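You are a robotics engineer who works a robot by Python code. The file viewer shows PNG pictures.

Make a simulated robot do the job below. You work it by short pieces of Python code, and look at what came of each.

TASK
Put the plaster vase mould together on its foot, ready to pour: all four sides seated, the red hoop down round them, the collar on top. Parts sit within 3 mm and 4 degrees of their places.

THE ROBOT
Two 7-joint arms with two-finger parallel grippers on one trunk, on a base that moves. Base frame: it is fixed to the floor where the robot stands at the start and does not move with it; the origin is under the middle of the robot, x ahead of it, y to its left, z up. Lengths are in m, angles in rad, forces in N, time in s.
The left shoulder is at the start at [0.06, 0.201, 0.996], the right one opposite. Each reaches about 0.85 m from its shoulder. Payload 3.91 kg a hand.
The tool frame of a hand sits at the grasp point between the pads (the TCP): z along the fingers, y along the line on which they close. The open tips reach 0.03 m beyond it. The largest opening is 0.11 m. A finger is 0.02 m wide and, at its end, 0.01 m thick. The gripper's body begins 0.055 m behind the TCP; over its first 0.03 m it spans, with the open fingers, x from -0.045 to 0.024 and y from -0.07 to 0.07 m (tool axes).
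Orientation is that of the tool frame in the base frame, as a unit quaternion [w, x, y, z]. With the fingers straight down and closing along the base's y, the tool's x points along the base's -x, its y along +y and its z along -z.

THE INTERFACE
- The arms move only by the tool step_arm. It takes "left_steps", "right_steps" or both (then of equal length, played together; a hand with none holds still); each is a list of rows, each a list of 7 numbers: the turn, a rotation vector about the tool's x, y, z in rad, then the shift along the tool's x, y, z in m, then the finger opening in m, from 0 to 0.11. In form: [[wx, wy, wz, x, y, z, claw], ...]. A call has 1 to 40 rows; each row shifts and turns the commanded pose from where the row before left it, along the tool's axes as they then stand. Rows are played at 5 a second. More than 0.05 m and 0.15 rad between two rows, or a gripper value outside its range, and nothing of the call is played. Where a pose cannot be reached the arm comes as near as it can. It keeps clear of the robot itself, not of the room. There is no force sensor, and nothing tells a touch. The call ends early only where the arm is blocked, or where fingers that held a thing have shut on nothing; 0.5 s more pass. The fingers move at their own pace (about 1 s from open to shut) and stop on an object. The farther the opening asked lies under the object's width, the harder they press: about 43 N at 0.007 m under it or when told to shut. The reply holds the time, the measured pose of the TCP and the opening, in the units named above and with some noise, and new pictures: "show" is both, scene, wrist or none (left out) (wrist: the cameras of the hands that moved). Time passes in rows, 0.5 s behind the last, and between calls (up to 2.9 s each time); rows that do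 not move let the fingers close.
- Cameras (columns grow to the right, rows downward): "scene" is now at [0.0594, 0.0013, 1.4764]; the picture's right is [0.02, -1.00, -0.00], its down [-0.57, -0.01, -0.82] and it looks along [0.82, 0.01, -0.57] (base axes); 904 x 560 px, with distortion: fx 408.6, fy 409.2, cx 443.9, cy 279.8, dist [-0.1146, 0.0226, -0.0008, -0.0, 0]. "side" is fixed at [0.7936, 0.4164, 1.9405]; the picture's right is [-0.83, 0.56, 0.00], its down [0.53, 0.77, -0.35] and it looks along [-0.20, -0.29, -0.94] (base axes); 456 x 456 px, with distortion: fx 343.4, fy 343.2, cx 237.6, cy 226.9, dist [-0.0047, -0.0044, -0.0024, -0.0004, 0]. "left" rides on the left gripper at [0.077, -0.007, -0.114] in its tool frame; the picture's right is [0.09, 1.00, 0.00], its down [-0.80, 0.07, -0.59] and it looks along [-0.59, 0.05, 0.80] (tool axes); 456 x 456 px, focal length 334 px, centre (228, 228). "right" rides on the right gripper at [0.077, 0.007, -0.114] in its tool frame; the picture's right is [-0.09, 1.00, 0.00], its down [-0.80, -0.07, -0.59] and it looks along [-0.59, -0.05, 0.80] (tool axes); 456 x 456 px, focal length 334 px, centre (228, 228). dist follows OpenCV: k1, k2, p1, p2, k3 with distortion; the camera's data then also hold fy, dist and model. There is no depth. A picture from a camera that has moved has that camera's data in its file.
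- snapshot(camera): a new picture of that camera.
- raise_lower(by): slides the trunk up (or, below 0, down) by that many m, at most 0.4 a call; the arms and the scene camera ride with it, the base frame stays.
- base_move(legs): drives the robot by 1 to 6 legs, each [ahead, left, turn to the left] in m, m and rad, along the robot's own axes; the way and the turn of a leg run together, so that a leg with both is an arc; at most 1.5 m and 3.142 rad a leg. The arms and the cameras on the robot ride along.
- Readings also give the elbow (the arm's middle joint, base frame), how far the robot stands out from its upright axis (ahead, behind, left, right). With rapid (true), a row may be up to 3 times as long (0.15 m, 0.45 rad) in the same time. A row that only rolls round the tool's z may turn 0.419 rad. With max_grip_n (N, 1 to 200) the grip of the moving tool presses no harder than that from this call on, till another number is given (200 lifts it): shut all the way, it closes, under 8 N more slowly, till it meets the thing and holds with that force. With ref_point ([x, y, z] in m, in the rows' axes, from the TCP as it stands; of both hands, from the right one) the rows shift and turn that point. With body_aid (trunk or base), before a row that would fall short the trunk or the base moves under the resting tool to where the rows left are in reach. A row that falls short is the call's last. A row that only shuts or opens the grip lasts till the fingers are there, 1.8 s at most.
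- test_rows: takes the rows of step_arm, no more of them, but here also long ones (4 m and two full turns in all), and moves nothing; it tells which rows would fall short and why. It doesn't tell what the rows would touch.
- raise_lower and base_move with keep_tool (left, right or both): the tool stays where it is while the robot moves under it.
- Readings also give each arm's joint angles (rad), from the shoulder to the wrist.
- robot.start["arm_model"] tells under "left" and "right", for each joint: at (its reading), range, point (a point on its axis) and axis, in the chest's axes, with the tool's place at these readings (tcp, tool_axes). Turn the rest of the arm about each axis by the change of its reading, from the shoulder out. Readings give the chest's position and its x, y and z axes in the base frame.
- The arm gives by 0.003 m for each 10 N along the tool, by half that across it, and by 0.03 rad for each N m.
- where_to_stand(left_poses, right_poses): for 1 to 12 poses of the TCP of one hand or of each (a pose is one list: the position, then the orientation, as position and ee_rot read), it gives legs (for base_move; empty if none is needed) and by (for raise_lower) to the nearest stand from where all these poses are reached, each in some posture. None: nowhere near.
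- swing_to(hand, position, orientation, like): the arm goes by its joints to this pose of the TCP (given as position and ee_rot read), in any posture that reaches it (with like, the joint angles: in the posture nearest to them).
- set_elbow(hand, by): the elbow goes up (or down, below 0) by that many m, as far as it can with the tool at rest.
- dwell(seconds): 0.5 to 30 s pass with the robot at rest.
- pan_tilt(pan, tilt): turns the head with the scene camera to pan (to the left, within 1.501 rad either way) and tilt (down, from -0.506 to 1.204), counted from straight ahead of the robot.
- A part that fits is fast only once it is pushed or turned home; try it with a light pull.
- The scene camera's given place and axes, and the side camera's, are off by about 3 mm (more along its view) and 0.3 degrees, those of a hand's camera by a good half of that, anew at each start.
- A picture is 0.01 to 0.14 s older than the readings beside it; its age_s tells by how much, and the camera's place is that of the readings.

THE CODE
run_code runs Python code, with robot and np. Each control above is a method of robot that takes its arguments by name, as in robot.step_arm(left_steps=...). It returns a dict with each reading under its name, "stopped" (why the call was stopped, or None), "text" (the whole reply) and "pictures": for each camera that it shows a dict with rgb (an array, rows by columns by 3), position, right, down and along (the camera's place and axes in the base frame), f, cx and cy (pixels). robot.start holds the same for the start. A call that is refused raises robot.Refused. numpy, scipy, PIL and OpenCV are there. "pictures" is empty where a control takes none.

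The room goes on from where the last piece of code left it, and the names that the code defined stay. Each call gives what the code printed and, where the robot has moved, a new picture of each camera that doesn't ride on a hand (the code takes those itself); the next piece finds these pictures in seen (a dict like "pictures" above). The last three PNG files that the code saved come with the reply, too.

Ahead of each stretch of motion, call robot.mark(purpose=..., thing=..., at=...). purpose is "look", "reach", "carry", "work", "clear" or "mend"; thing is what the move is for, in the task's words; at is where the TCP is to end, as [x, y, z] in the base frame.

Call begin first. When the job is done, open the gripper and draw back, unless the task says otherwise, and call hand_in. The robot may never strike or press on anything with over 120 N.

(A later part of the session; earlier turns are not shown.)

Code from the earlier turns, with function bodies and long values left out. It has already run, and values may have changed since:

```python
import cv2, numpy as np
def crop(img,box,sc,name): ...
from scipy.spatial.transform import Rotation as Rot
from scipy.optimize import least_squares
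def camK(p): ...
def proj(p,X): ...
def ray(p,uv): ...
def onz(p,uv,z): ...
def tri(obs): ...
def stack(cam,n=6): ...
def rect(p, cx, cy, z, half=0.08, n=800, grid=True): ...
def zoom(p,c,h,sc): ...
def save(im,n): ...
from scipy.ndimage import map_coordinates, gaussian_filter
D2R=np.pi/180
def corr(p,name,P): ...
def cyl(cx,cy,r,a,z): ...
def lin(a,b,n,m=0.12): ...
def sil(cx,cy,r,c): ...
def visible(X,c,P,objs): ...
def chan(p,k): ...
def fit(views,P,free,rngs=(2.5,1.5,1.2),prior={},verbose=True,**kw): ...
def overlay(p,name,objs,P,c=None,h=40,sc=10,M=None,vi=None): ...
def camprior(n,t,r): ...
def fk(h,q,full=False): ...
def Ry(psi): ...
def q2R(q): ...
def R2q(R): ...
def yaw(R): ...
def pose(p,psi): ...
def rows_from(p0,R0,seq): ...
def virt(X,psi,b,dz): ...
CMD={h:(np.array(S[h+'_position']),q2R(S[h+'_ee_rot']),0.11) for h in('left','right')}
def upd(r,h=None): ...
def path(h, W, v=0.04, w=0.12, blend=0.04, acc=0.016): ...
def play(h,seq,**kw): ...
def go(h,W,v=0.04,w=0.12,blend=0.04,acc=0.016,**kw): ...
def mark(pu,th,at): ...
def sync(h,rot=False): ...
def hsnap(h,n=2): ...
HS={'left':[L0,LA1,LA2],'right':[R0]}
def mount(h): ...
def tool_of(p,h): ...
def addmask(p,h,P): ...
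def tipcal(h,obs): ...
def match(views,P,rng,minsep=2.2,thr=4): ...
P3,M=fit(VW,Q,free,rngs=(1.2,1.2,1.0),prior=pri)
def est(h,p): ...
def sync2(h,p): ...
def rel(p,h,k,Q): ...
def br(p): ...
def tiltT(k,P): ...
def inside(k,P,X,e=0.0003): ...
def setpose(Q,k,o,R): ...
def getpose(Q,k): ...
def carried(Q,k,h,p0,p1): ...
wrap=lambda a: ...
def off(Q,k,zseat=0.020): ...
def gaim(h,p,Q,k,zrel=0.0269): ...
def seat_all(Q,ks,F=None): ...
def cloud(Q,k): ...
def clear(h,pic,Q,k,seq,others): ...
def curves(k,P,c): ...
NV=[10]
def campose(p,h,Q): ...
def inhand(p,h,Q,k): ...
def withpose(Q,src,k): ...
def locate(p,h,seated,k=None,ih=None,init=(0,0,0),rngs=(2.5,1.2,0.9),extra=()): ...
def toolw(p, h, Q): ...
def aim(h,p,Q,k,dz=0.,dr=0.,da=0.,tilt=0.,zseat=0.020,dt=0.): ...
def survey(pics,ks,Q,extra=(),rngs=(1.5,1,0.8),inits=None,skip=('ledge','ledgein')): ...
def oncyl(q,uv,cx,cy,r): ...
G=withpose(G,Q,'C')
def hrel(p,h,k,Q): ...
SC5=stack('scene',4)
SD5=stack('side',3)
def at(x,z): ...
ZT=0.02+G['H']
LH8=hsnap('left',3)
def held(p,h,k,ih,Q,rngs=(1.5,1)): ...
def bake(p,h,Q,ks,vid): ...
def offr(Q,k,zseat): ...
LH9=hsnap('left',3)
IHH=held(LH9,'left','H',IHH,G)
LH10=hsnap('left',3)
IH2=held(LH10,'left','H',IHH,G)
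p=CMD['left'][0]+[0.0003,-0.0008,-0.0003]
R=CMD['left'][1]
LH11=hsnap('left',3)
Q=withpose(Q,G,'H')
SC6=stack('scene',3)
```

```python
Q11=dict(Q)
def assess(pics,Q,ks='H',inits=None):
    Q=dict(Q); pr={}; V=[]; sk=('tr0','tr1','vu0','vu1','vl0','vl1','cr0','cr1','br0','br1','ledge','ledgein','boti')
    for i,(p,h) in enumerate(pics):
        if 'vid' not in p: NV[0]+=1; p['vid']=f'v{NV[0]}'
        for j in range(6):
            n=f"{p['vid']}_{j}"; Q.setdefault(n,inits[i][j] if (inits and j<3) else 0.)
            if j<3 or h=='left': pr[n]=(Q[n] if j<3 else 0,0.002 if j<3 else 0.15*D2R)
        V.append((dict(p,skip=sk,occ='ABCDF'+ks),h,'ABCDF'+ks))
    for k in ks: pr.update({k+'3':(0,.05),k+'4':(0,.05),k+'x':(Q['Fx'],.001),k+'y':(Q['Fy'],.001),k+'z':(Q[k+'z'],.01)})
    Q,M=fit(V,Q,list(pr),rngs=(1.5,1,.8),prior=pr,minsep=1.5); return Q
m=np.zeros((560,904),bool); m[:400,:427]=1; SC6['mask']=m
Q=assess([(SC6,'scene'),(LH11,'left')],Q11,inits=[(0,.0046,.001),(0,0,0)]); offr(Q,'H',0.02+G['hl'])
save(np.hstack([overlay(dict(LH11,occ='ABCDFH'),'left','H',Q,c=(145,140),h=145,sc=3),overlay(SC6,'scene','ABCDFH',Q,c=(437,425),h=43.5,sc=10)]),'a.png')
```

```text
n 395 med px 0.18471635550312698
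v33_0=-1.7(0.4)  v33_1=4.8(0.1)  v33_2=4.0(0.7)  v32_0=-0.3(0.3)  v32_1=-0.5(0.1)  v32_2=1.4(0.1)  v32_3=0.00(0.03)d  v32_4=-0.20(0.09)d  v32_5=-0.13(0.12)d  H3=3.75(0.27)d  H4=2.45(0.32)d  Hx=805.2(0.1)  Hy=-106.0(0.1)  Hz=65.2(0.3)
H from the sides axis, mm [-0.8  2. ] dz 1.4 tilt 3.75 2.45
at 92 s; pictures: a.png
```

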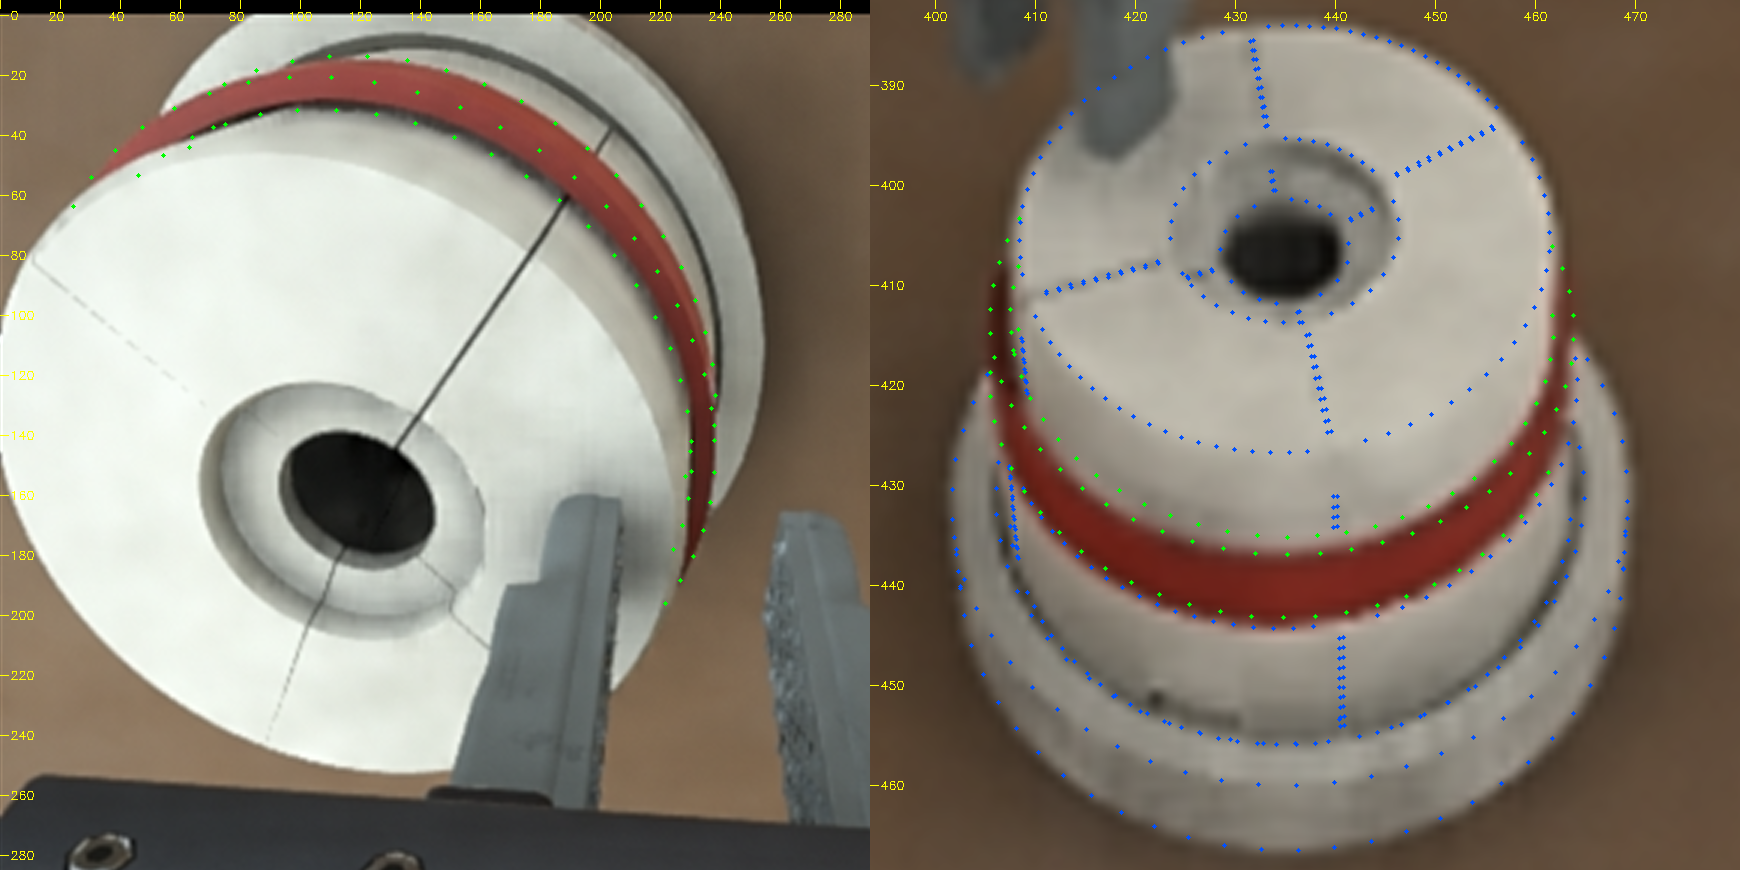

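```python
def regview(p,h,init,ks=''):
    Q=dict(G); NV[0]+=1; p['vid']=f'v{NV[0]}'; pr={}
    for j in range(3): n=f"{p['vid']}_{j}"; Q[n]=init[j]; pr[n]=(init[j],0.0015)
    f=p['f32']; red=cv2.dilate((f[...,0]>1.6*f[...,1]).astype(np.uint8),np.ones((3,3),np.uint8))>0
    pp=dict(p,mask=p.get('mask',red)|red,occ='ABCDFH'+ks,skip=('tr0','tr1','vu0','vu1','vl0','vl1','cr0','cr1','br0','br1','ledge','ledgein','neck'))
    Q,M=fit([(pp,h,'ABCDF')],Q,list(pr),rngs=(1.5,1,.8),prior=pr); return Q
def band(p,h,Q,bear):
    q=corr(p,h,Q); z=np.arange(0.02,0.088,0.0002); z0=Q['zt']+Q['Fz']+0.02; out=[]
    for b in bear:
        o=[]
        for r,lo in ((0.060,True),(0.0553,False)):
            uv=np.array([proj(q,cyl(Q['Fx'],Q['Fy'],r,(b+d)*D2R,z0+z)) for d in(-3,-1.5,0,1.5,3)],np.float32)
            g=gaussian_filter(cv2.remap(p['f32'][...,1],uv[...,0],uv[...,1],cv2.INTER_CUBIC).mean(0),5,order=1,mode='nearest')
            o.append(round(1e3*z[np.argmin(g) if lo else np.argmax(g)],1))
        out.append((b,float(o[0]),float(o[1])))
    print(h,'bearing, lower edge, upper edge (seat: 42, 62)',out)
Q6=regview(SC6,'scene',(0,.0046,.001)); band(SC6,'scene',Q6,range(110,230,15))
SD6=stack('side',3); dark=cv2.dilate(((SD6['f32'][...,2]>SD6['f32'][...,0]+2)&(SD6['f32'][...,1]<130)).astype(np.uint8),np.ones((5,5),np.uint8))>0; SD6['mask']=dark
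Q5s=regview(SD5,'side',(-.0026,.0042,.002)); SD6['vid']=SD5['vid']; band(SD6,'side',Q5s,range(60,150,15))
save(overlay(SD6,'side','ABCDFH',Q5s,c=(147,220),h=30,sc=12),'a.png')
```

```text
n 130 med px 0.14620631422063762
v34_0=-1.0(0.5)  v34_1=4.5(0.2)  v34_2=2.9(0.7)
scene bearing, lower edge, upper edge (seat: 42, 62) [(110, 39.4, 56.4), (125, 40.4, 57.8), (140, 40.8, 58.8), (155, 41.4, 60.0), (170, 41.6, 60.4), (185, 43.0, 60.6), (200, 43.0, 61.6), (215, 44.6, 61.8)]
side pos sd [0.00000000e+00 5.55111512e-17 0.00000000e+00] px sd 0.5371150019587909
n 113 med px 0.07294517786574149
v35_0=-2.2(0.2)  v35_1=4.3(0.6)  v35_2=2.4(1.1)
side bearing, lower edge, upper edge (seat: 42, 62) [(60, 39.8, 56.2), (75, 40.0, 55.8), (90, 40.2, 57.0), (105, 40.8, 56.0), (120, 40.4, 57.0), (135, 40.6, 54.2)]
at 92 s; pictures: a.png
```

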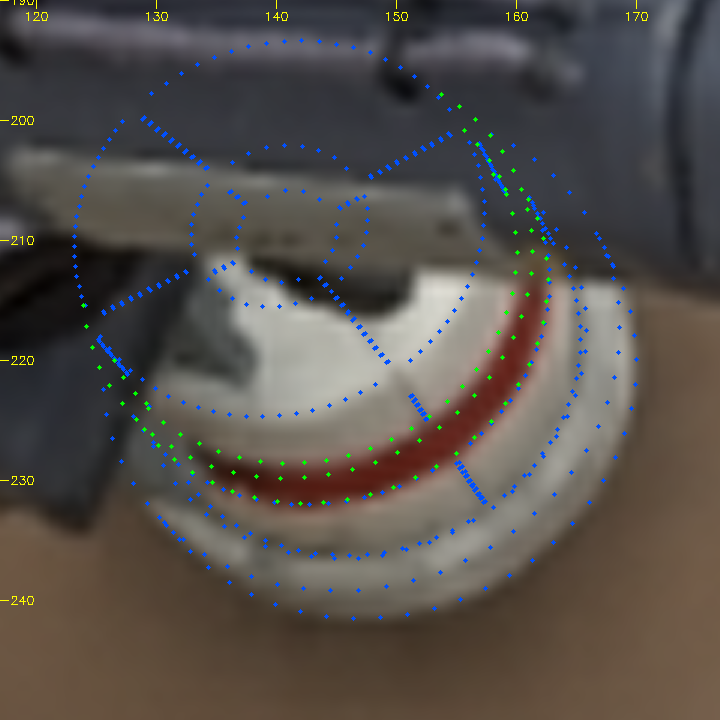

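```python
Q5c=regview(SC5,'scene',(0,.0046,.001))
def unroll(p,h,Q,b0,b1,r=0.060):
    q=corr(p,h,Q); z=np.arange(0.075,0.0,-0.0002); b=np.linspace(b1,b0,900)[::-1]*D2R; z0=Q['zt']+Q['Fz']+0.02
    uv=proj(q,cyl(Q['Fx'],Q['Fy'],r,b[None],z0+z[:,None])).astype(np.float32); im=cv2.remap(p['rgb'],uv[...,0],uv[...,1],cv2.INTER_CUBIC)
    im[int((0.075-0.042)/0.0002),::6]=(0,0,255); return im
save(np.vstack([unroll(SC5,'scene',Q5c,95,240),unroll(SC6,'scene',Q6,95,240)]),'a.png')
# fit of the lower outer edge alone, from the three cameras
def edgepts(p,h,Q,bear,r,zc,sign,rg):
    q=corr(p,h,Q); z0=Q['zt']+Q['Fz']+0.02; out=[]
    for b in bear:
        u=proj(q,cyl(Q['Fx'],Q['Fy'],r,np.array([b-1,b,b+1])*D2R,z0+zc)); t=u[2]-u[0]; t/=np.linalg.norm(t); n=np.array([-t[1],t[0]])
        if n@(proj(q,cyl(Q['Fx'],Q['Fy'],r+.001,b*D2R,z0+zc))-u[1])<0: n=-n
        s=np.arange(-rg,rg,.05); xy=np.array([u[1]+s[:,None]*n+t*o for o in(-1,0,1)],np.float32)
        g=gaussian_filter(cv2.remap(p['f32'][...,1],xy[...,0],xy[...,1],cv2.INTER_CUBIC).mean(0),8,order=1,mode='nearest')*sign
        out.append((q,b,u[1]+n*s[np.argmax(g)],n))
    return out
E=edgepts(SC6,'scene',Q6,range(105,228,5),.06,.042,1,2.5)+edgepts(SD6,'side',Q5s,range(55,150,6),.06,.042,1,1.5)+edgepts(LH11,'left',Q11,range(60,180,5),.06,.042,1,4)
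def hres(x):
    Rr=Rot.from_rotvec([x[3],x[4],0]).as_matrix(); o=np.array([G['Fx']+x[0],G['Fy']+x[1],G['zt']+G['Fz']+0.062+x[2]])
    return np.array([(proj(q,o+Rr@cyl(0,0,.06,b*D2R,0.))-u)@n for q,b,u,n in E])/0.2
for fr_ in ([0,1,2],[0,1,2,3,4]):
    s=least_squares(lambda y:hres(np.r_[y,np.zeros(5-len(y))]),np.zeros(len(fr_)),x_scale=.001); print((s.x*1e3).round(1),(np.sqrt(np.diag(np.linalg.inv(s.jac.T@s.jac)))*1e3).round(1),'rms px',(s.fun.std()*.2).round(3))
```

```text
n 154 med px 0.1434932468828394
v36_0=-0.2(0.4)  v36_1=4.4(0.1)  v36_2=1.5(0.6)
[-0.   1.3  0.4] [0.  0.  0.1] rms px 0.794
[  0.    1.4   1.8  -5.7 -26.2] [0.  0.1 0.5 6.9 7.8] rms px 0.791
at 92 s; pictures: a.png
```

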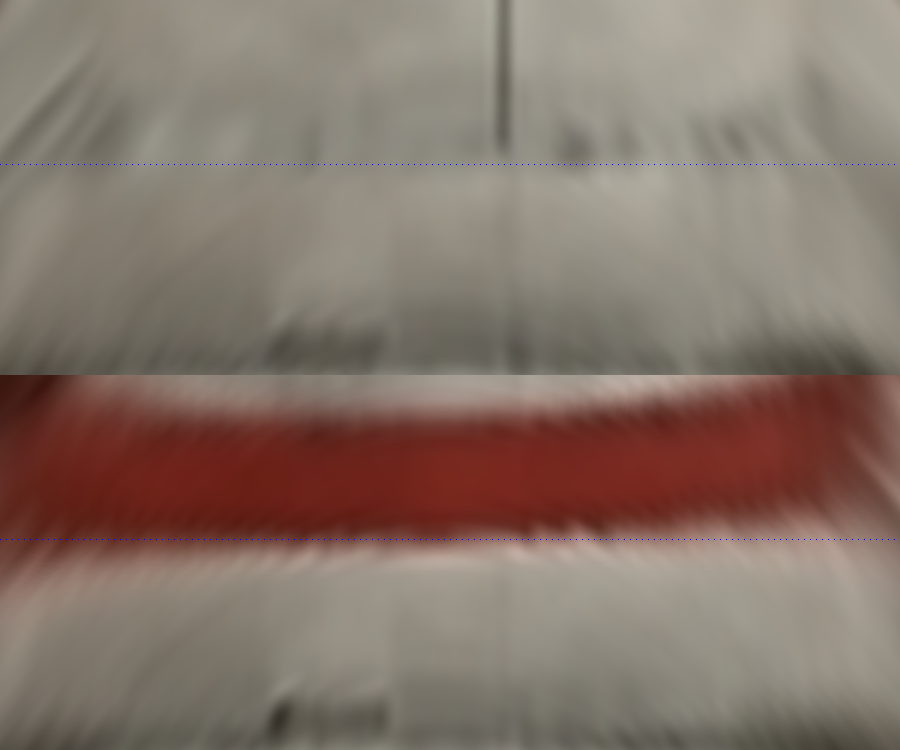

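```python
psK=-40*D2R; hov=np.array([G['Kx']-0.002,G['Ky']+0.003,0.925]); p0,R0c,_=CMD['left']
mark('reach','collar',hov)
r=go('left',[(p0+[0,0,0.04],R0c,0.03),(hov+[0.03,0.013,0.085],psK,0.078),(hov,psK,0.078)],blend=0.04)
LK1=hsnap('left',3); HS['left'].append(LK1); addmask(LK1,'left',P3)
Q,M=fit([(dict(LK1,skip=('bot',)),'left','K')],dict(G,Kx=hov[0],Ky=hov[1]),['Kx','Ky','Kz'],rngs=(3,2,1.2))
Q,M=fit([(dict(LK1,skip=('bot',)),'left','K')],Q,['Kx','Ky','Kz','Kr','Ki','Kt'],rngs=(1.5,1)); hrel(LK1,'left','K',Q); QK1=dict(Q)
save(overlay(LK1,'left','K',Q,c=(228,140),h=150,sc=3.4),'a.png')
SC7=stack('scene',4); SD7=stack('side',4)
Q7=regview(SC7,'scene',(0,.0046,.001)); SD7['vid']=SD5['vid']
E=edgepts(SC7,'scene',Q7,range(105,228,5),.06,.042,1,2.5)+edgepts(SD7,'side',Q5s,range(45,165,6),.06,.042,1,1.5)+edgepts(LH11,'left',Q11,range(70,135,4),.06,.042,1,4)
for n in (3,5):
    s=least_squares(lambda y:hres(np.r_[y,np.zeros(5-len(y))]),np.zeros(n),x_scale=.001,loss='cauchy'); print((s.x*1e3).round(1),(np.sqrt(np.diag(np.linalg.inv(s.jac.T@s.jac)))*1e3).round(1),'rms px',(s.fun.std()*.2).round(3))
save(np.hstack([zoom(SC7,(437,425),45,7),zoom(SD7,(147,220),30,10.5)]),'b.png')
```

```text
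t 94.9 left [ 0.593  -0.1827  0.9264] yaw -39.99 open 0.0777 err mm [-1.5  0.5  1.4] rot err deg [0.25 0.03 0.01] q [-0.424, 1.091, 0.374, 1.609, -0.82, 0.901, 0.86] chest [0.232, 0.0114, 1.1372]
n 93 med px 0.1953581383025027
Kx=595.7(0.1)  Ky=-181.8(0.0)  Kz=2.2(0.1)
n 93 med px 0.10458606541956199
Kx=595.8(0.0)  Ky=-182.0(0.0)  Kz=1.9(0.1)  Kr=28.2(0.0)  Ki=22.0(0.0)  Kt=42.2(0.1)
tool [ 0.5939 -0.1825  0.9264] K in tool, mm [-1.2  1.3 85.5] axis [0.08 0.21]
scene pos sd [0. 0. 0.] px sd 0.6029875710843033
side pos sd [0. 0. 0.] px sd 0.6036621147106658
n 64 med px 0.07967076779772019
v37_0=0.6(0.6)  v37_1=4.7(0.2)  v37_2=-0.3(1.0)
[-0.2  1.2 -0.1] [0.1 0.1 0.3] rms px 0.519
[ -0.    1.3   1.7 -15.1 -33.9] [ 0.1  0.1  0.9 13.6 17.6] rms px 0.512
at 95 s; pictures: scene, side, a.png, b.png
```

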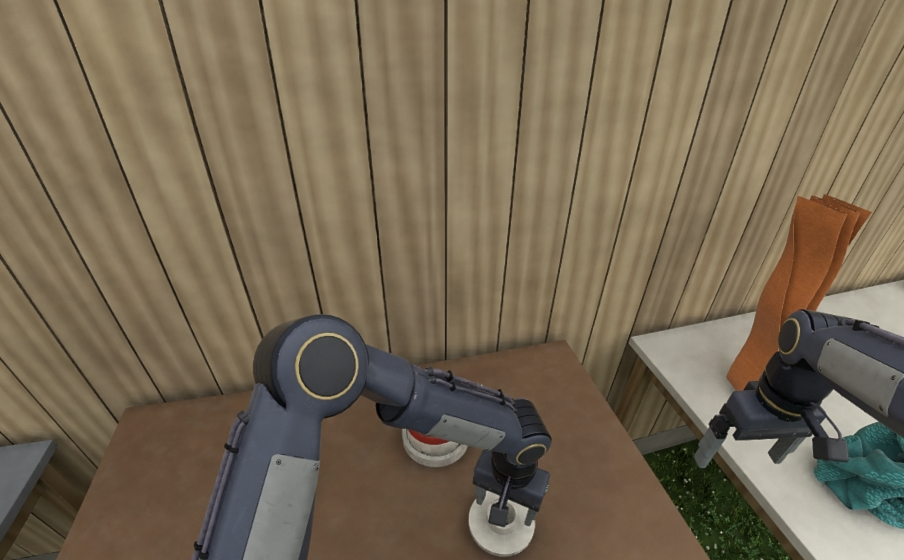

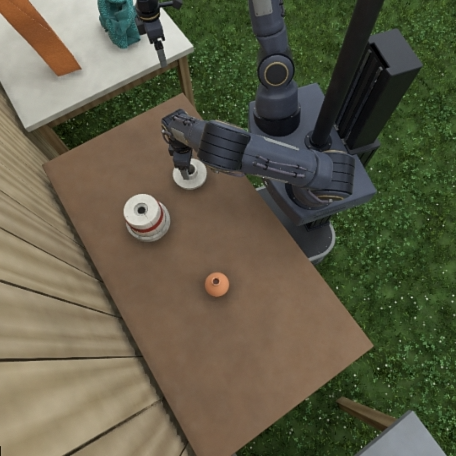

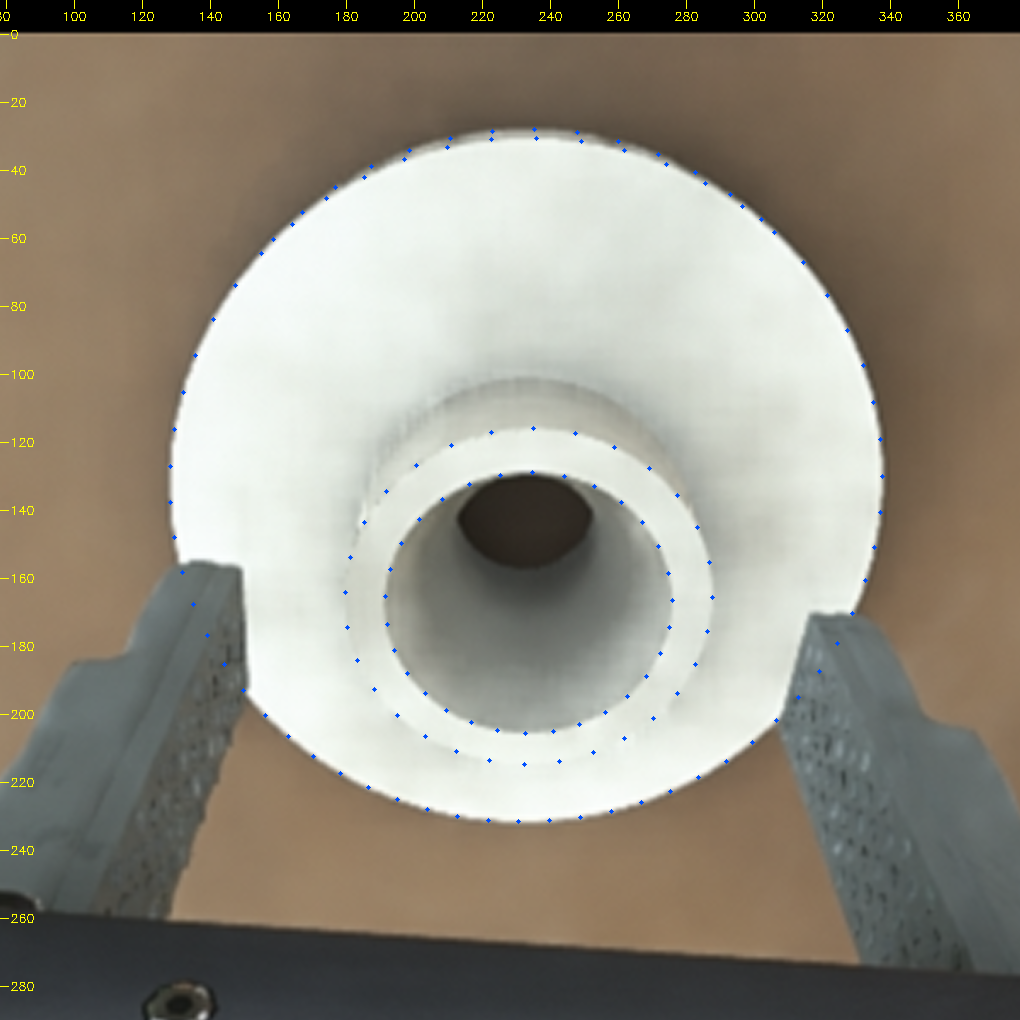

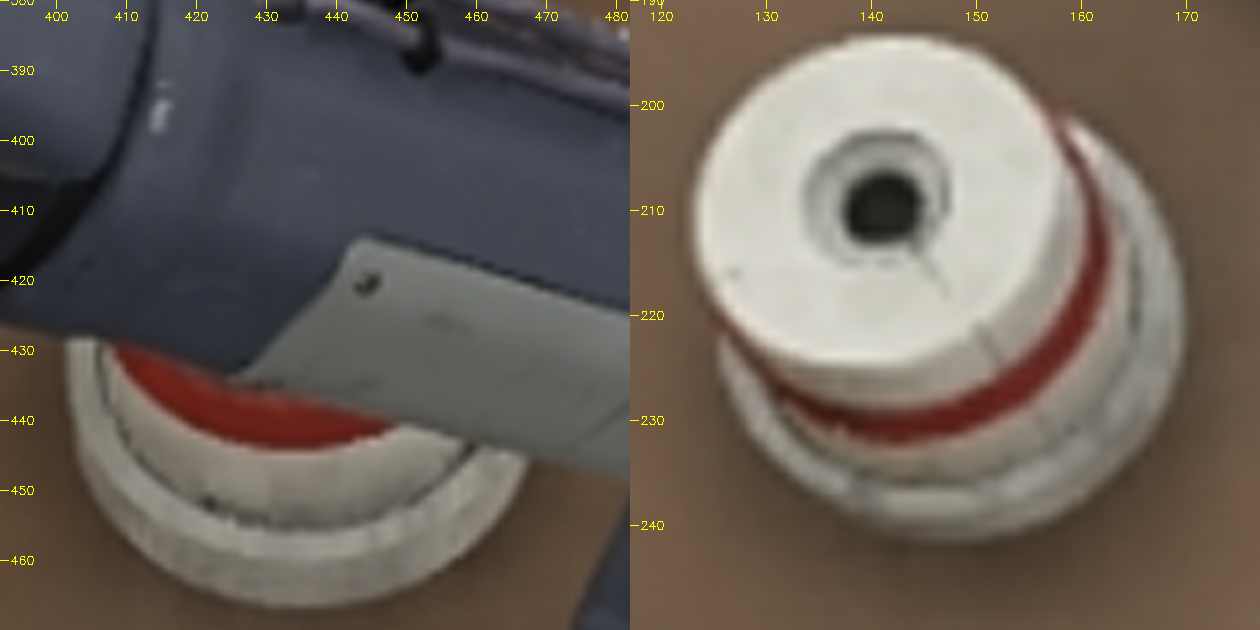

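```python
Es=[edgepts(SC6,'scene',Q6,range(105,228,4),.06,.042,1,2.5),edgepts(SD7,'side',Q5s,range(45,165,5),.06,.042,1,1.5),edgepts(LH11,'left',Q11,range(70,135,4),.06,.042,1,4)]; E=sum(Es,[])
for n in (3,5):
    s=least_squares(lambda y:hres(np.r_[y,np.zeros(5-len(y))]),np.zeros(n),x_scale=.001,loss='cauchy'); print((s.x*1e3).round(1),(np.sqrt(np.diag(np.linalg.inv(s.jac.T@s.jac)))*1e3).round(1),'rms px',(s.fun.std()*.2).round(3))
    if n==3: print((s.fun*.2).round(2)); x3=s.x
Qv={**Q5s,**Q6,**{k:v for k,v in Q11.items() if k[0]=='v'}}; Qv.update(Hx=G['Fx']+x3[0],Hy=G['Fy']+x3[1],Hz=G['Fz']+0.062+x3[2])
oc=dict(occ='ABCDFH')
save(np.hstack([overlay(dict(LH11,**oc),'left','H',Qv,c=(135,115),h=120,sc=640/240),overlay(dict(SC6,**oc),'scene','H',Qv,c=(435,420),h=40,sc=8),overlay(dict(SD7,**oc),'side','H',Qv,c=(145,218),h=25,sc=12.8)]),'a.png')
```

```text
[-0.2  1.3  0.9] [0.1 0.  0.2] rms px 0.126
[ 0.09  0.16  0.03  0.04  0.11  0.07  0.03 -0.01  0.05 -0.04 -0.08 -0.07
 -0.01 -0.1  -0.24 -0.33 -0.22  0.04  0.   -0.09  0.03  0.09 -0.09 -0.03
 -0.11  0.06  0.13  0.1  -0.03 -0.    0.12  0.01 -0.22 -0.26 -0.14  0.12
  0.03 -0.01  0.05  0.06  0.01 -0.08  0.07  0.12  0.12  0.12  0.11  0.06
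  0.2   0.14  0.18  0.16  0.2   0.28  0.41  0.01  0.04  0.02  0.04 -0.09
  0.02  0.03 -0.02 -0.13  0.    0.12 -0.06 -0.11 -0.06  0.02 -0.11  0.29]
[ -0.1   1.4   1.4   1.2 -12.7] [ 0.1  0.1  0.6  8.1 14.3] rms px 0.124
at 95 s; pictures: a.png
```

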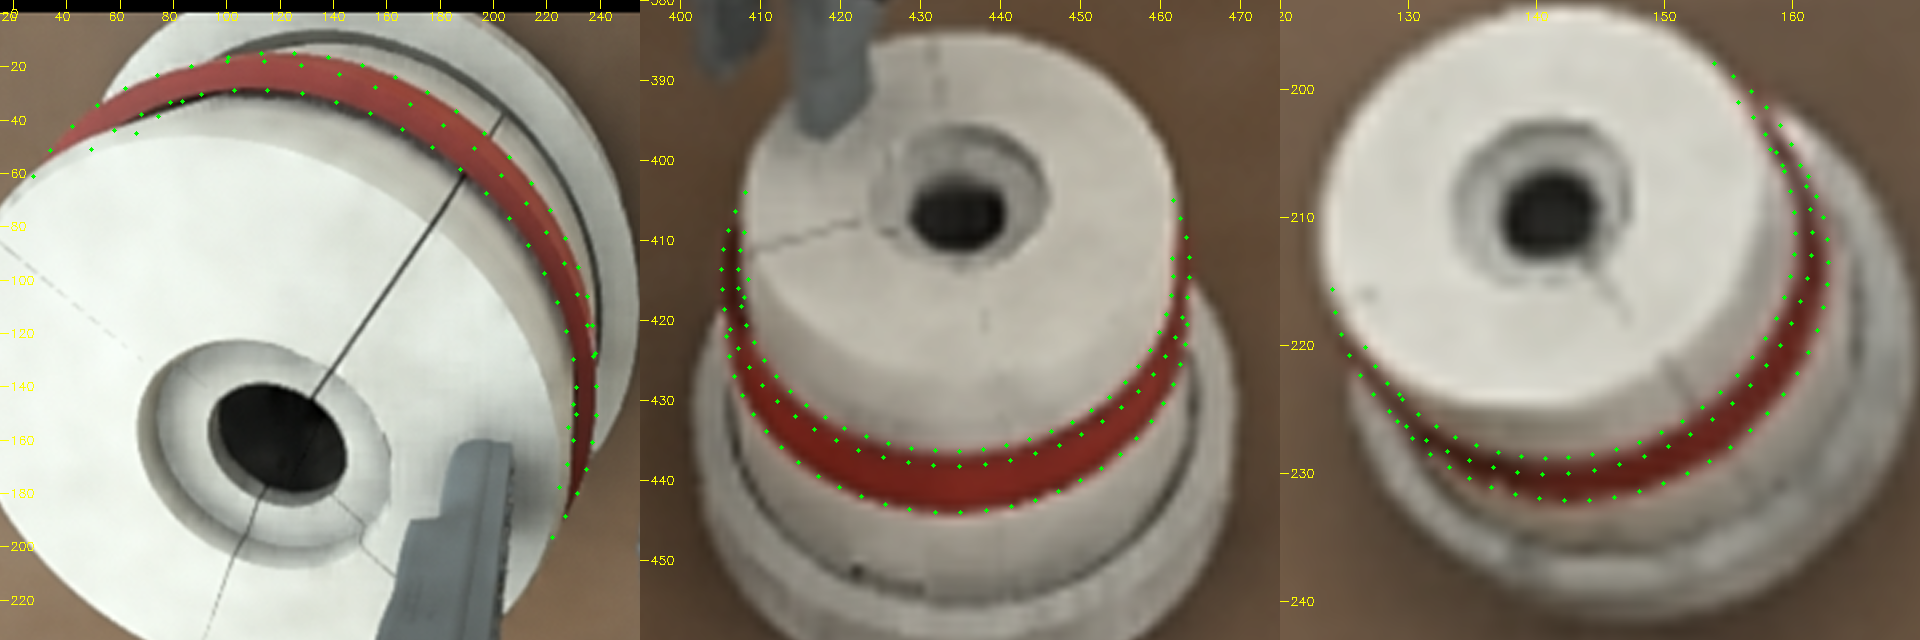

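```python
G.update(Hx=G['Fx']-0.0002,Hy=G['Fy']+0.0013,Kr=QK1['Kr'],Ki=QK1['Ki'],Kt=QK1['Kt'])
print('neck base',oncyl(corr(LK1,'left',QK1),[(235,101)],QK1['Kx'],QK1['Ky'],QK1['Kr'])[0,2]-QK1['zt']-QK1['Kz'])
t,R=tool_of(LK1,'left'); o,_=getpose(QK1,'K'); Rc=CMD['left'][1]
gp=CMD['left'][0]+o+[0,0,0.052]-t
mark('reach','collar',gp)
seq=path('left',[(gp,Rc,0.068)],acc=0.008)+[(gp,Rc,0.068),(gp,Rc,0.0)]
r=play('left',seq,max_grip_n=30)
LK2=hsnap('left',3); HS['left'].append(LK2); addmask(LK2,'left',P3); LK2['skip']=('bot',)
Q,M=fit([(LK2,'left','K')],QK1,['Kx','Ky','Kz'],rngs=(2.5,1.5,1)); hrel(LK2,'left','K',Q); QK2=withpose(G,Q,'K'); IHK=inhand(LK2,'left',Q,'K')
_=held(LK2,'left','K',IHK,G)
save(overlay(LK2,'left','K',Q,c=(228,140),h=150,sc=3),'a.png')
```

```text
neck base 0.017498018894763188
t 97.5 left [ 0.5945 -0.1828  0.8931] yaw -40.24 open 0.0554 err mm [-1.8 -0.2  1.6] rot err deg [-0.04 -0.11 -0.24] q [-0.412, 1.162, 0.349, 1.595, -0.873, 0.843, 0.883] chest [0.2318, 0.0114, 1.1369]
n 83 med px 0.12206307876497277
Kx=595.1(0.0)  Ky=-183.3(0.0)  Kz=1.2(0.1)
tool [ 0.5956 -0.1841  0.8921] K in tool, mm [ 0.9  0.3 51.9] axis [-0.03 -0.03]
n 85 med px 0.11612127204658827
Kx=595.0(0.0)  Ky=-183.2(0.0)  Kz=1.3(0.1)  K3=0.08(0.06)d  K4=0.15(0.07)d
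tool [ 0.5956 -0.1841  0.8921] K in tool, mm [ 1.1  0.3 51.8] axis [-0.2 -0. ]
at 98 s; pictures: scene, side, a.png
```

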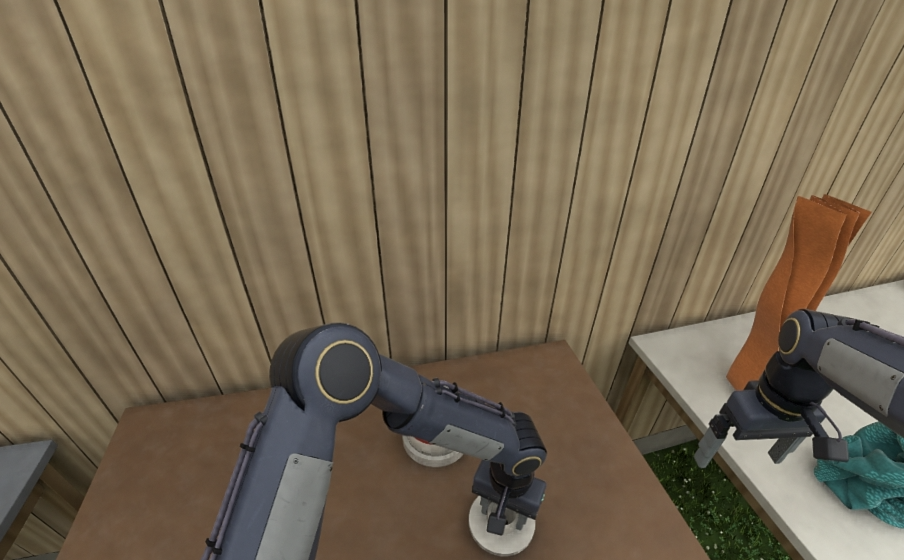

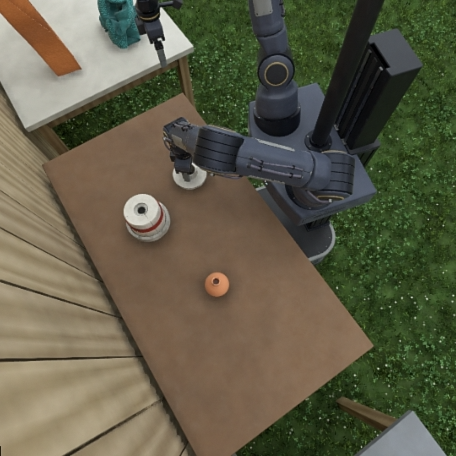

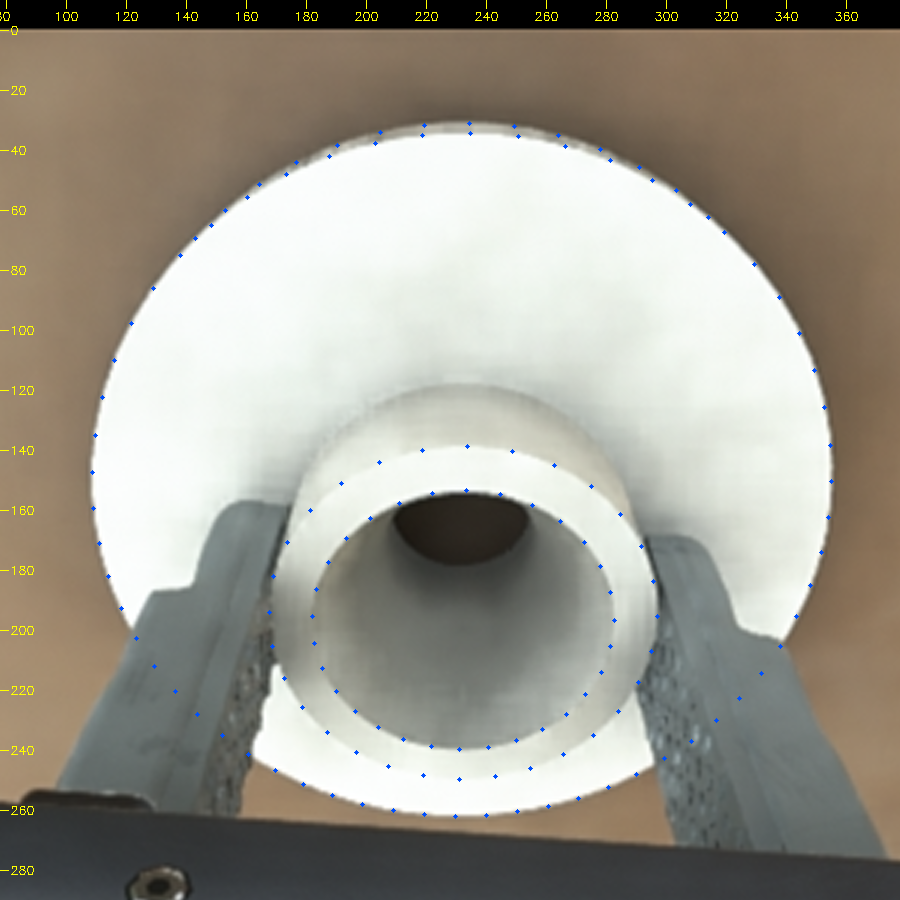

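```python
p,R=aim('left',LK2,QK2,'K',dz=0.016,zseat=ZT); p=p-0.07*np.array([np.cos(35*D2R),np.sin(35*D2R),0])
p0=CMD['left'][0]
mark('carry','collar',p)
r=go('left',[(p0+[0.003,0,0.04],R,0.),(np.array([0.645,-0.172,p[2]+0.008]),R,0.),(p,R,0.)],acc=0.01,blend=0.04)
LK3=hsnap('left',3); HS['left'].append(LK3); addmask(LK3,'left',P3)
def locateK(p,ih,init=(0,0,0),rngs=(3,2,1.2,.9)):
    NV[0]+=1; vid=f'v{NV[0]}'; Q=dict(G); p['vid']=vid
    for j in range(6): Q[f'{vid}_{j}']=init[j] if j<3 else 0.
    def put(): c,Rc=campose(p,'left',Q); setpose(Q,'K',c+Rc@ih[0],Rc@ih[1])
    put(); pb=bake(bake(p,'left',Q,'K',vid),'left',Q,'H',vid); pb['occ']='ABCDFH'
    pr={f'{vid}_{j}':(0,0.005 if j<3 else 0.2*D2R) for j in range(6)}
    Q,M=fit([(pb,'left','ABCDF')],Q,list(pr),rngs=rngs,prior=pr); put(); p['occ']='ABCDFHK'; offr(Q,'K',ZT); return Q
Q=locateK(LK3,IHK); QK3=dict(Q)
save(overlay(LK3,'left','ABCDFHK',Q,c=(280,140),h=176,sc=3)[100:-100],'a.png')
```

```text
t 100.0 left [ 0.7494 -0.1477  1.021 ] yaw -40.24 open 0.0552 err mm [-0.5 -0.2  2.6] rot err deg [-0.04 -0.11 -0.24] q [-0.234, 1.028, 0.438, 1.197, -0.721, 1.253, 0.398] chest [0.2332, 0.011, 1.1364]
n 59 med px 0.08836040257363784
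v38_0=1.5(0.6)  v38_1=-1.1(0.5)  v38_2=-0.3(0.3)  v38_3=-0.07(0.10)d  v38_4=-0.08(0.14)d  v38_5=-0.06(0.17)d
K from the sides axis, mm [-57.6 -39.2] dz 16.6 tilt 0.25 -0.1
at 100 s; pictures: scene, side, a.png
```

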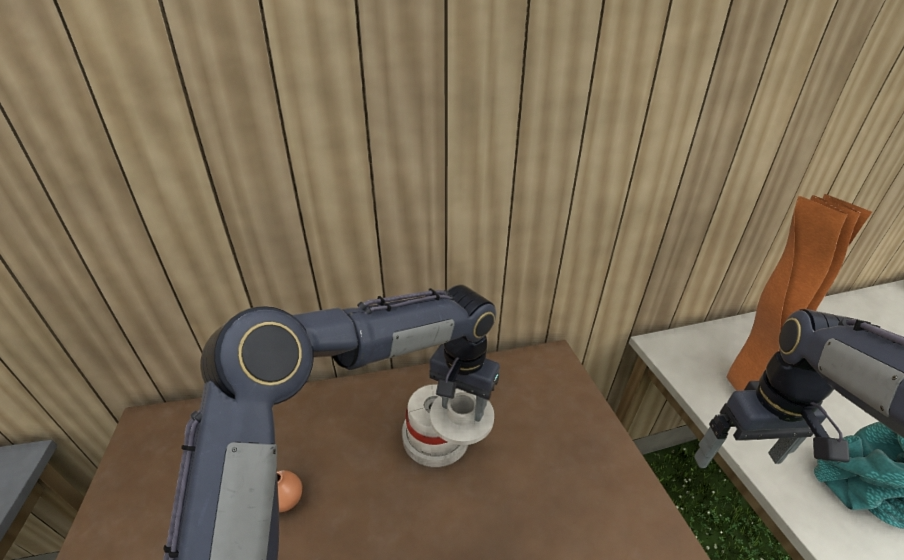

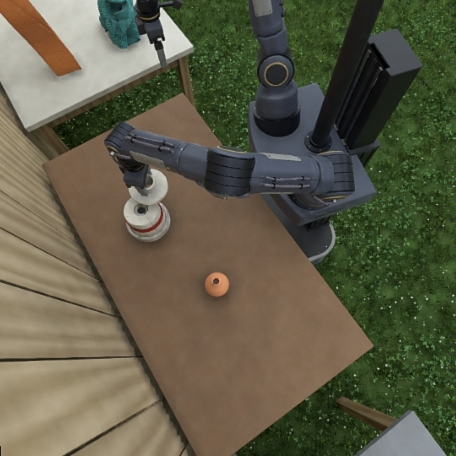

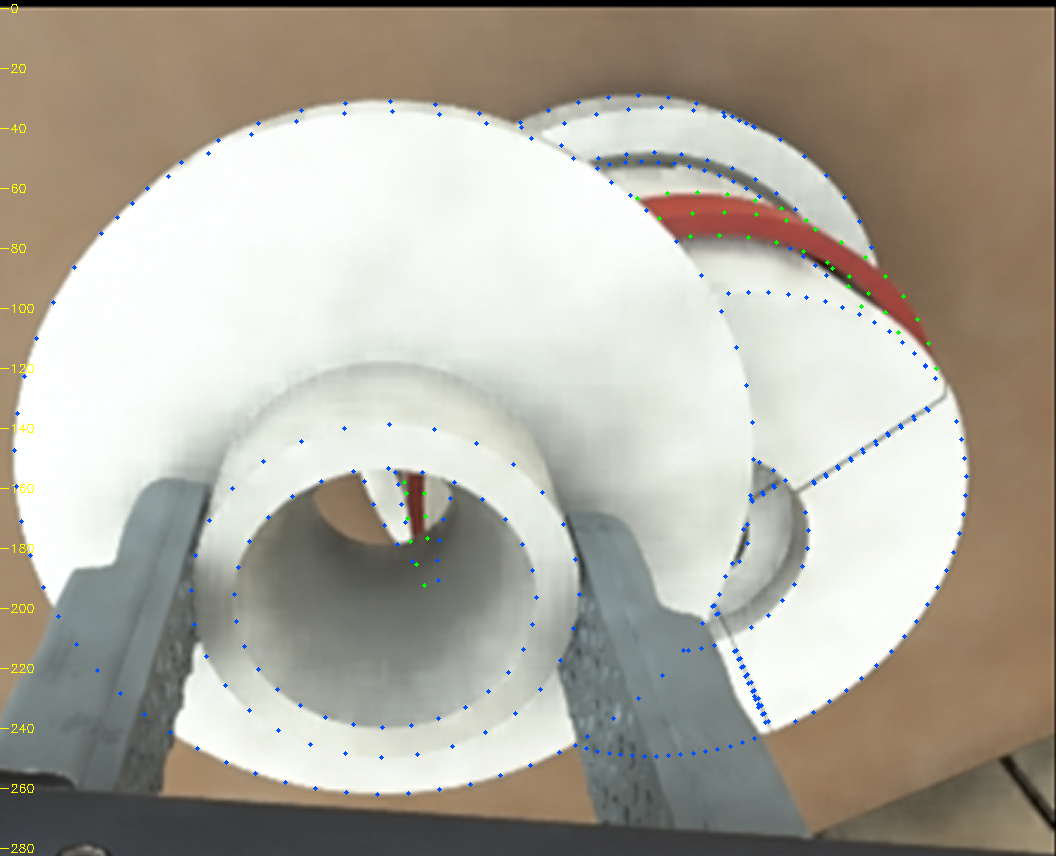

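```python
p,R=aim('left',LK3,QK3,'K',dz=0.003,zseat=ZT,tilt=0.5)
mark('carry','collar',p)
r=go('left',[(p+[0,0,0.008],R,0.),(p,R,0.)],acc=0.008)
LK4=hsnap('left',3); HS['left'].append(LK4); addmask(LK4,'left',P3); LK4['vid']=LK3['vid']; LK4['occ']='ABCDFHK'
Q=dict(QK3); c,Rc=campose(LK4,'left',Q); setpose(Q,'K',c+Rc@IHK[0],Rc@IHK[1]); offr(Q,'K',ZT); QK4=dict(Q)
SC8=stack('scene',3)
def sceneK(p,Qk,mask=None,free=('Kx','Ky')):
    Q=withpose(G,Qk,'K'); NV[0]+=1; p['vid']=f'v{NV[0]}'; pr={}
    for j,v in enumerate((-.0004,.0045,.0018)): n=f"{p['vid']}_{j}"; Q[n]=v; pr[n]=(v,0.001)
    pp=dict(p,occ='ABCDFHK'); 
    if mask is not None: pp['mask']=mask
    Q,M=fit([(pp,'scene','FK')],Q,list(free)+list(pr),rngs=(1.5,1,.8),prior=pr); offr(Q,'K',ZT); return Q
f=SC8['f32']; m=cv2.dilate(((f[...,2]>f[...,0]-1)&(f[...,1]<130)).astype(np.uint8),np.ones((5,5),np.uint8))>0
Q8=sceneK(SC8,Q,m)
save(np.hstack([overlay(LK4,'left','ABCDFHK',Q,c=(232,135),h=135,sc=900/270),overlay(SC8,'scene','ABCDFHK',Q8,c=(436,420),h=50,sc=9)]),'a.png')
```

```text
t 101.9 left [ 0.807  -0.1083  1.0043] yaw -40.24 open 0.0552 err mm [-0.5 -0.1 -0.5] rot err deg [ 0.09 -0.16 -0.24] q [-0.129, 1.075, 0.442, 1.077, -0.749, 1.281, 0.248] chest [0.2333, 0.0111, 1.1359]
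K from the sides axis, mm [1.6 0.1] dz 1.0 tilt 0.3 -0.02
scene pos sd [0.00000000e+00 0.00000000e+00 2.22044605e-16] px sd 0.537125347367353
n 159 med px 0.07695090346076633
Kx=807.8(0.2)  Ky=-107.2(0.2)  v39_0=-0.3(0.4)  v39_1=4.6(0.1)  v39_2=1.8(0.6)
K from the sides axis, mm [1.8 0.8] dz 1.0 tilt 0.3 -0.02
at 102 s; pictures: scene, side, a.png
```

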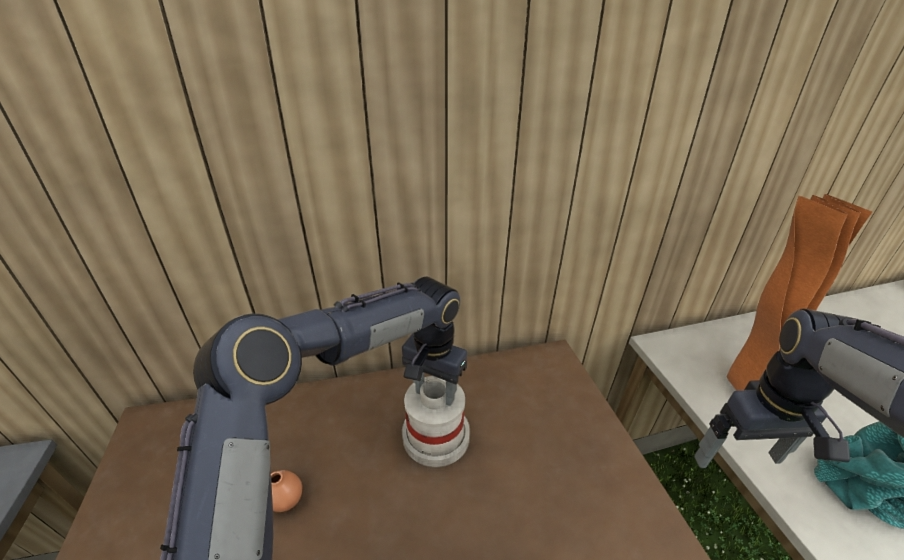

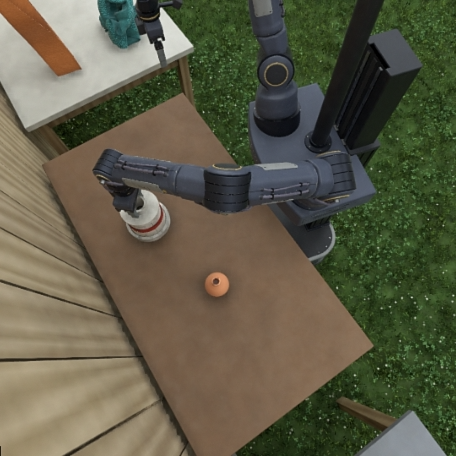

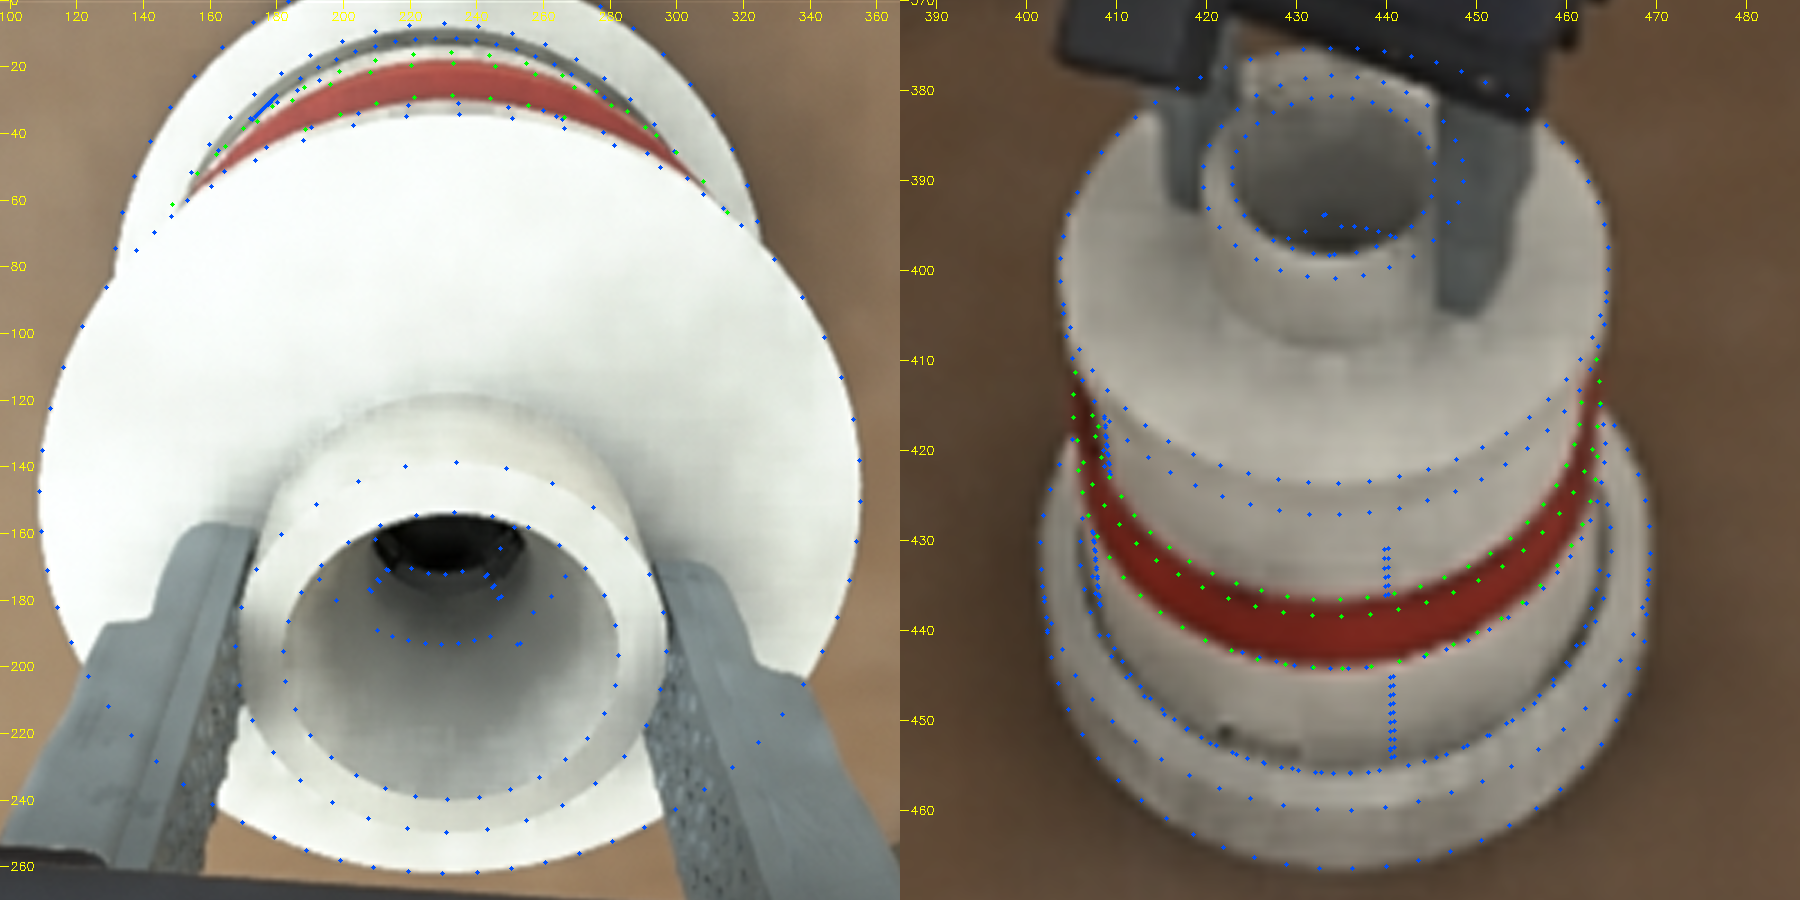

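```python
LK4.pop('vid'); Q=locateK(LK4,IHK,init=(0.0005,-0.0005,0.0005),rngs=(1.5,1,.8))
Q8=sceneK(SC8,Q,m); QK4=dict(Q)
```

```text
n 38 med px 0.15170624131707058
v40_0=1.0(0.9)  v40_1=-0.5(0.9)  v40_2=-0.2(0.5)  v40_3=-0.07(0.20)d  v40_4=-0.01(0.19)d  v40_5=-0.01(0.20)d
K from the sides axis, mm [0.9 0.4] dz 1.1 tilt 0.22 0.03
n 160 med px 0.07383008840942659
Kx=807.7(0.2)  Ky=-107.2(0.2)  v41_0=-0.3(0.4)  v41_1=4.6(0.1)  v41_2=1.8(0.6)
K from the sides axis, mm [1.7 0.8] dz 1.1 tilt 0.22 0.03
at 102 s; pictures: none, as the robot has not moved
```

```python
p0,R,_=CMD['left']; p=p0+[-0.0013,-0.0001,-0.008]
mark('carry','collar',p)
r=go('left',[(p0+[-0.0013,-0.0001,-0.0003],R,0.),(p,R,0.)],acc=0.002,v=0.003,blend=0.001)
LK5=hsnap('left',3); HS['left'].append(LK5); addmask(LK5,'left',P3)
IH5=held(dict(LK5,skip=('bot',)),'left','K',IHK,G)
Q=locateK(LK5,IHK,init=(0.0005,-0.0005,0.0005),rngs=(2,1,.8)); QK5=dict(Q)
SC9=stack('scene',3); f=SC9['f32']; m=cv2.dilate(((f[...,2]>f[...,0]-1)&(f[...,1]<130)).astype(np.uint8),np.ones((5,5),np.uint8))>0
Q9=sceneK(SC9,Q,m)
save(np.hstack([overlay(LK5,'left','ABCDFHK',Q,c=(232,135),h=135,sc=900/270),zoom(SC9,(436,420),50,9)]),'a.png')
```

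```text
t 103.1 left [ 0.8056 -0.1081  0.9976] yaw -40.13 open 0.0552 err mm [-0.6  0.2  0.8] rot err deg [-0.02 -0.12 -0.13] q [-0.127, 1.08, 0.436, 1.093, -0.752, 1.26, 0.257] chest [0.2332, 0.0113, 1.1359]
n 80 med px 0.11284415010106999
Kx=805.0(0.0)  Ky=-107.5(0.0)  Kz=107.4(0.1)  K3=0.12(0.07)d  K4=0.13(0.07)d
tool [ 0.8056 -0.1084  0.9982] K in tool, mm [ 1.1  0.3 51.8] axis [-0.26  0.04]
n 39 med px 0.10002547414276326
v42_0=-0.1(0.9)  v42_1=-0.3(0.9)  v42_2=-0.1(0.5)  v42_3=0.02(0.20)d  v42_4=-0.01(0.19)d  v42_5=-0.00(0.20)d
K from the sides axis, mm [-0.9  0.1] dz -4.9 tilt 0.03 -0.12
scene pos sd [0. 0. 0.] px sd 0.5379337828479512
n 163 med px 0.06685181157208454
Kx=805.3(0.2)  Ky=-107.7(0.2)  v43_0=-0.4(0.4)  v43_1=4.6(0.1)  v43_2=1.9(0.7)
K from the sides axis, mm [-0.7  0.3] dz -4.9 tilt 0.03 -0.12
at 103 s; pictures: scene, side, a.png
```

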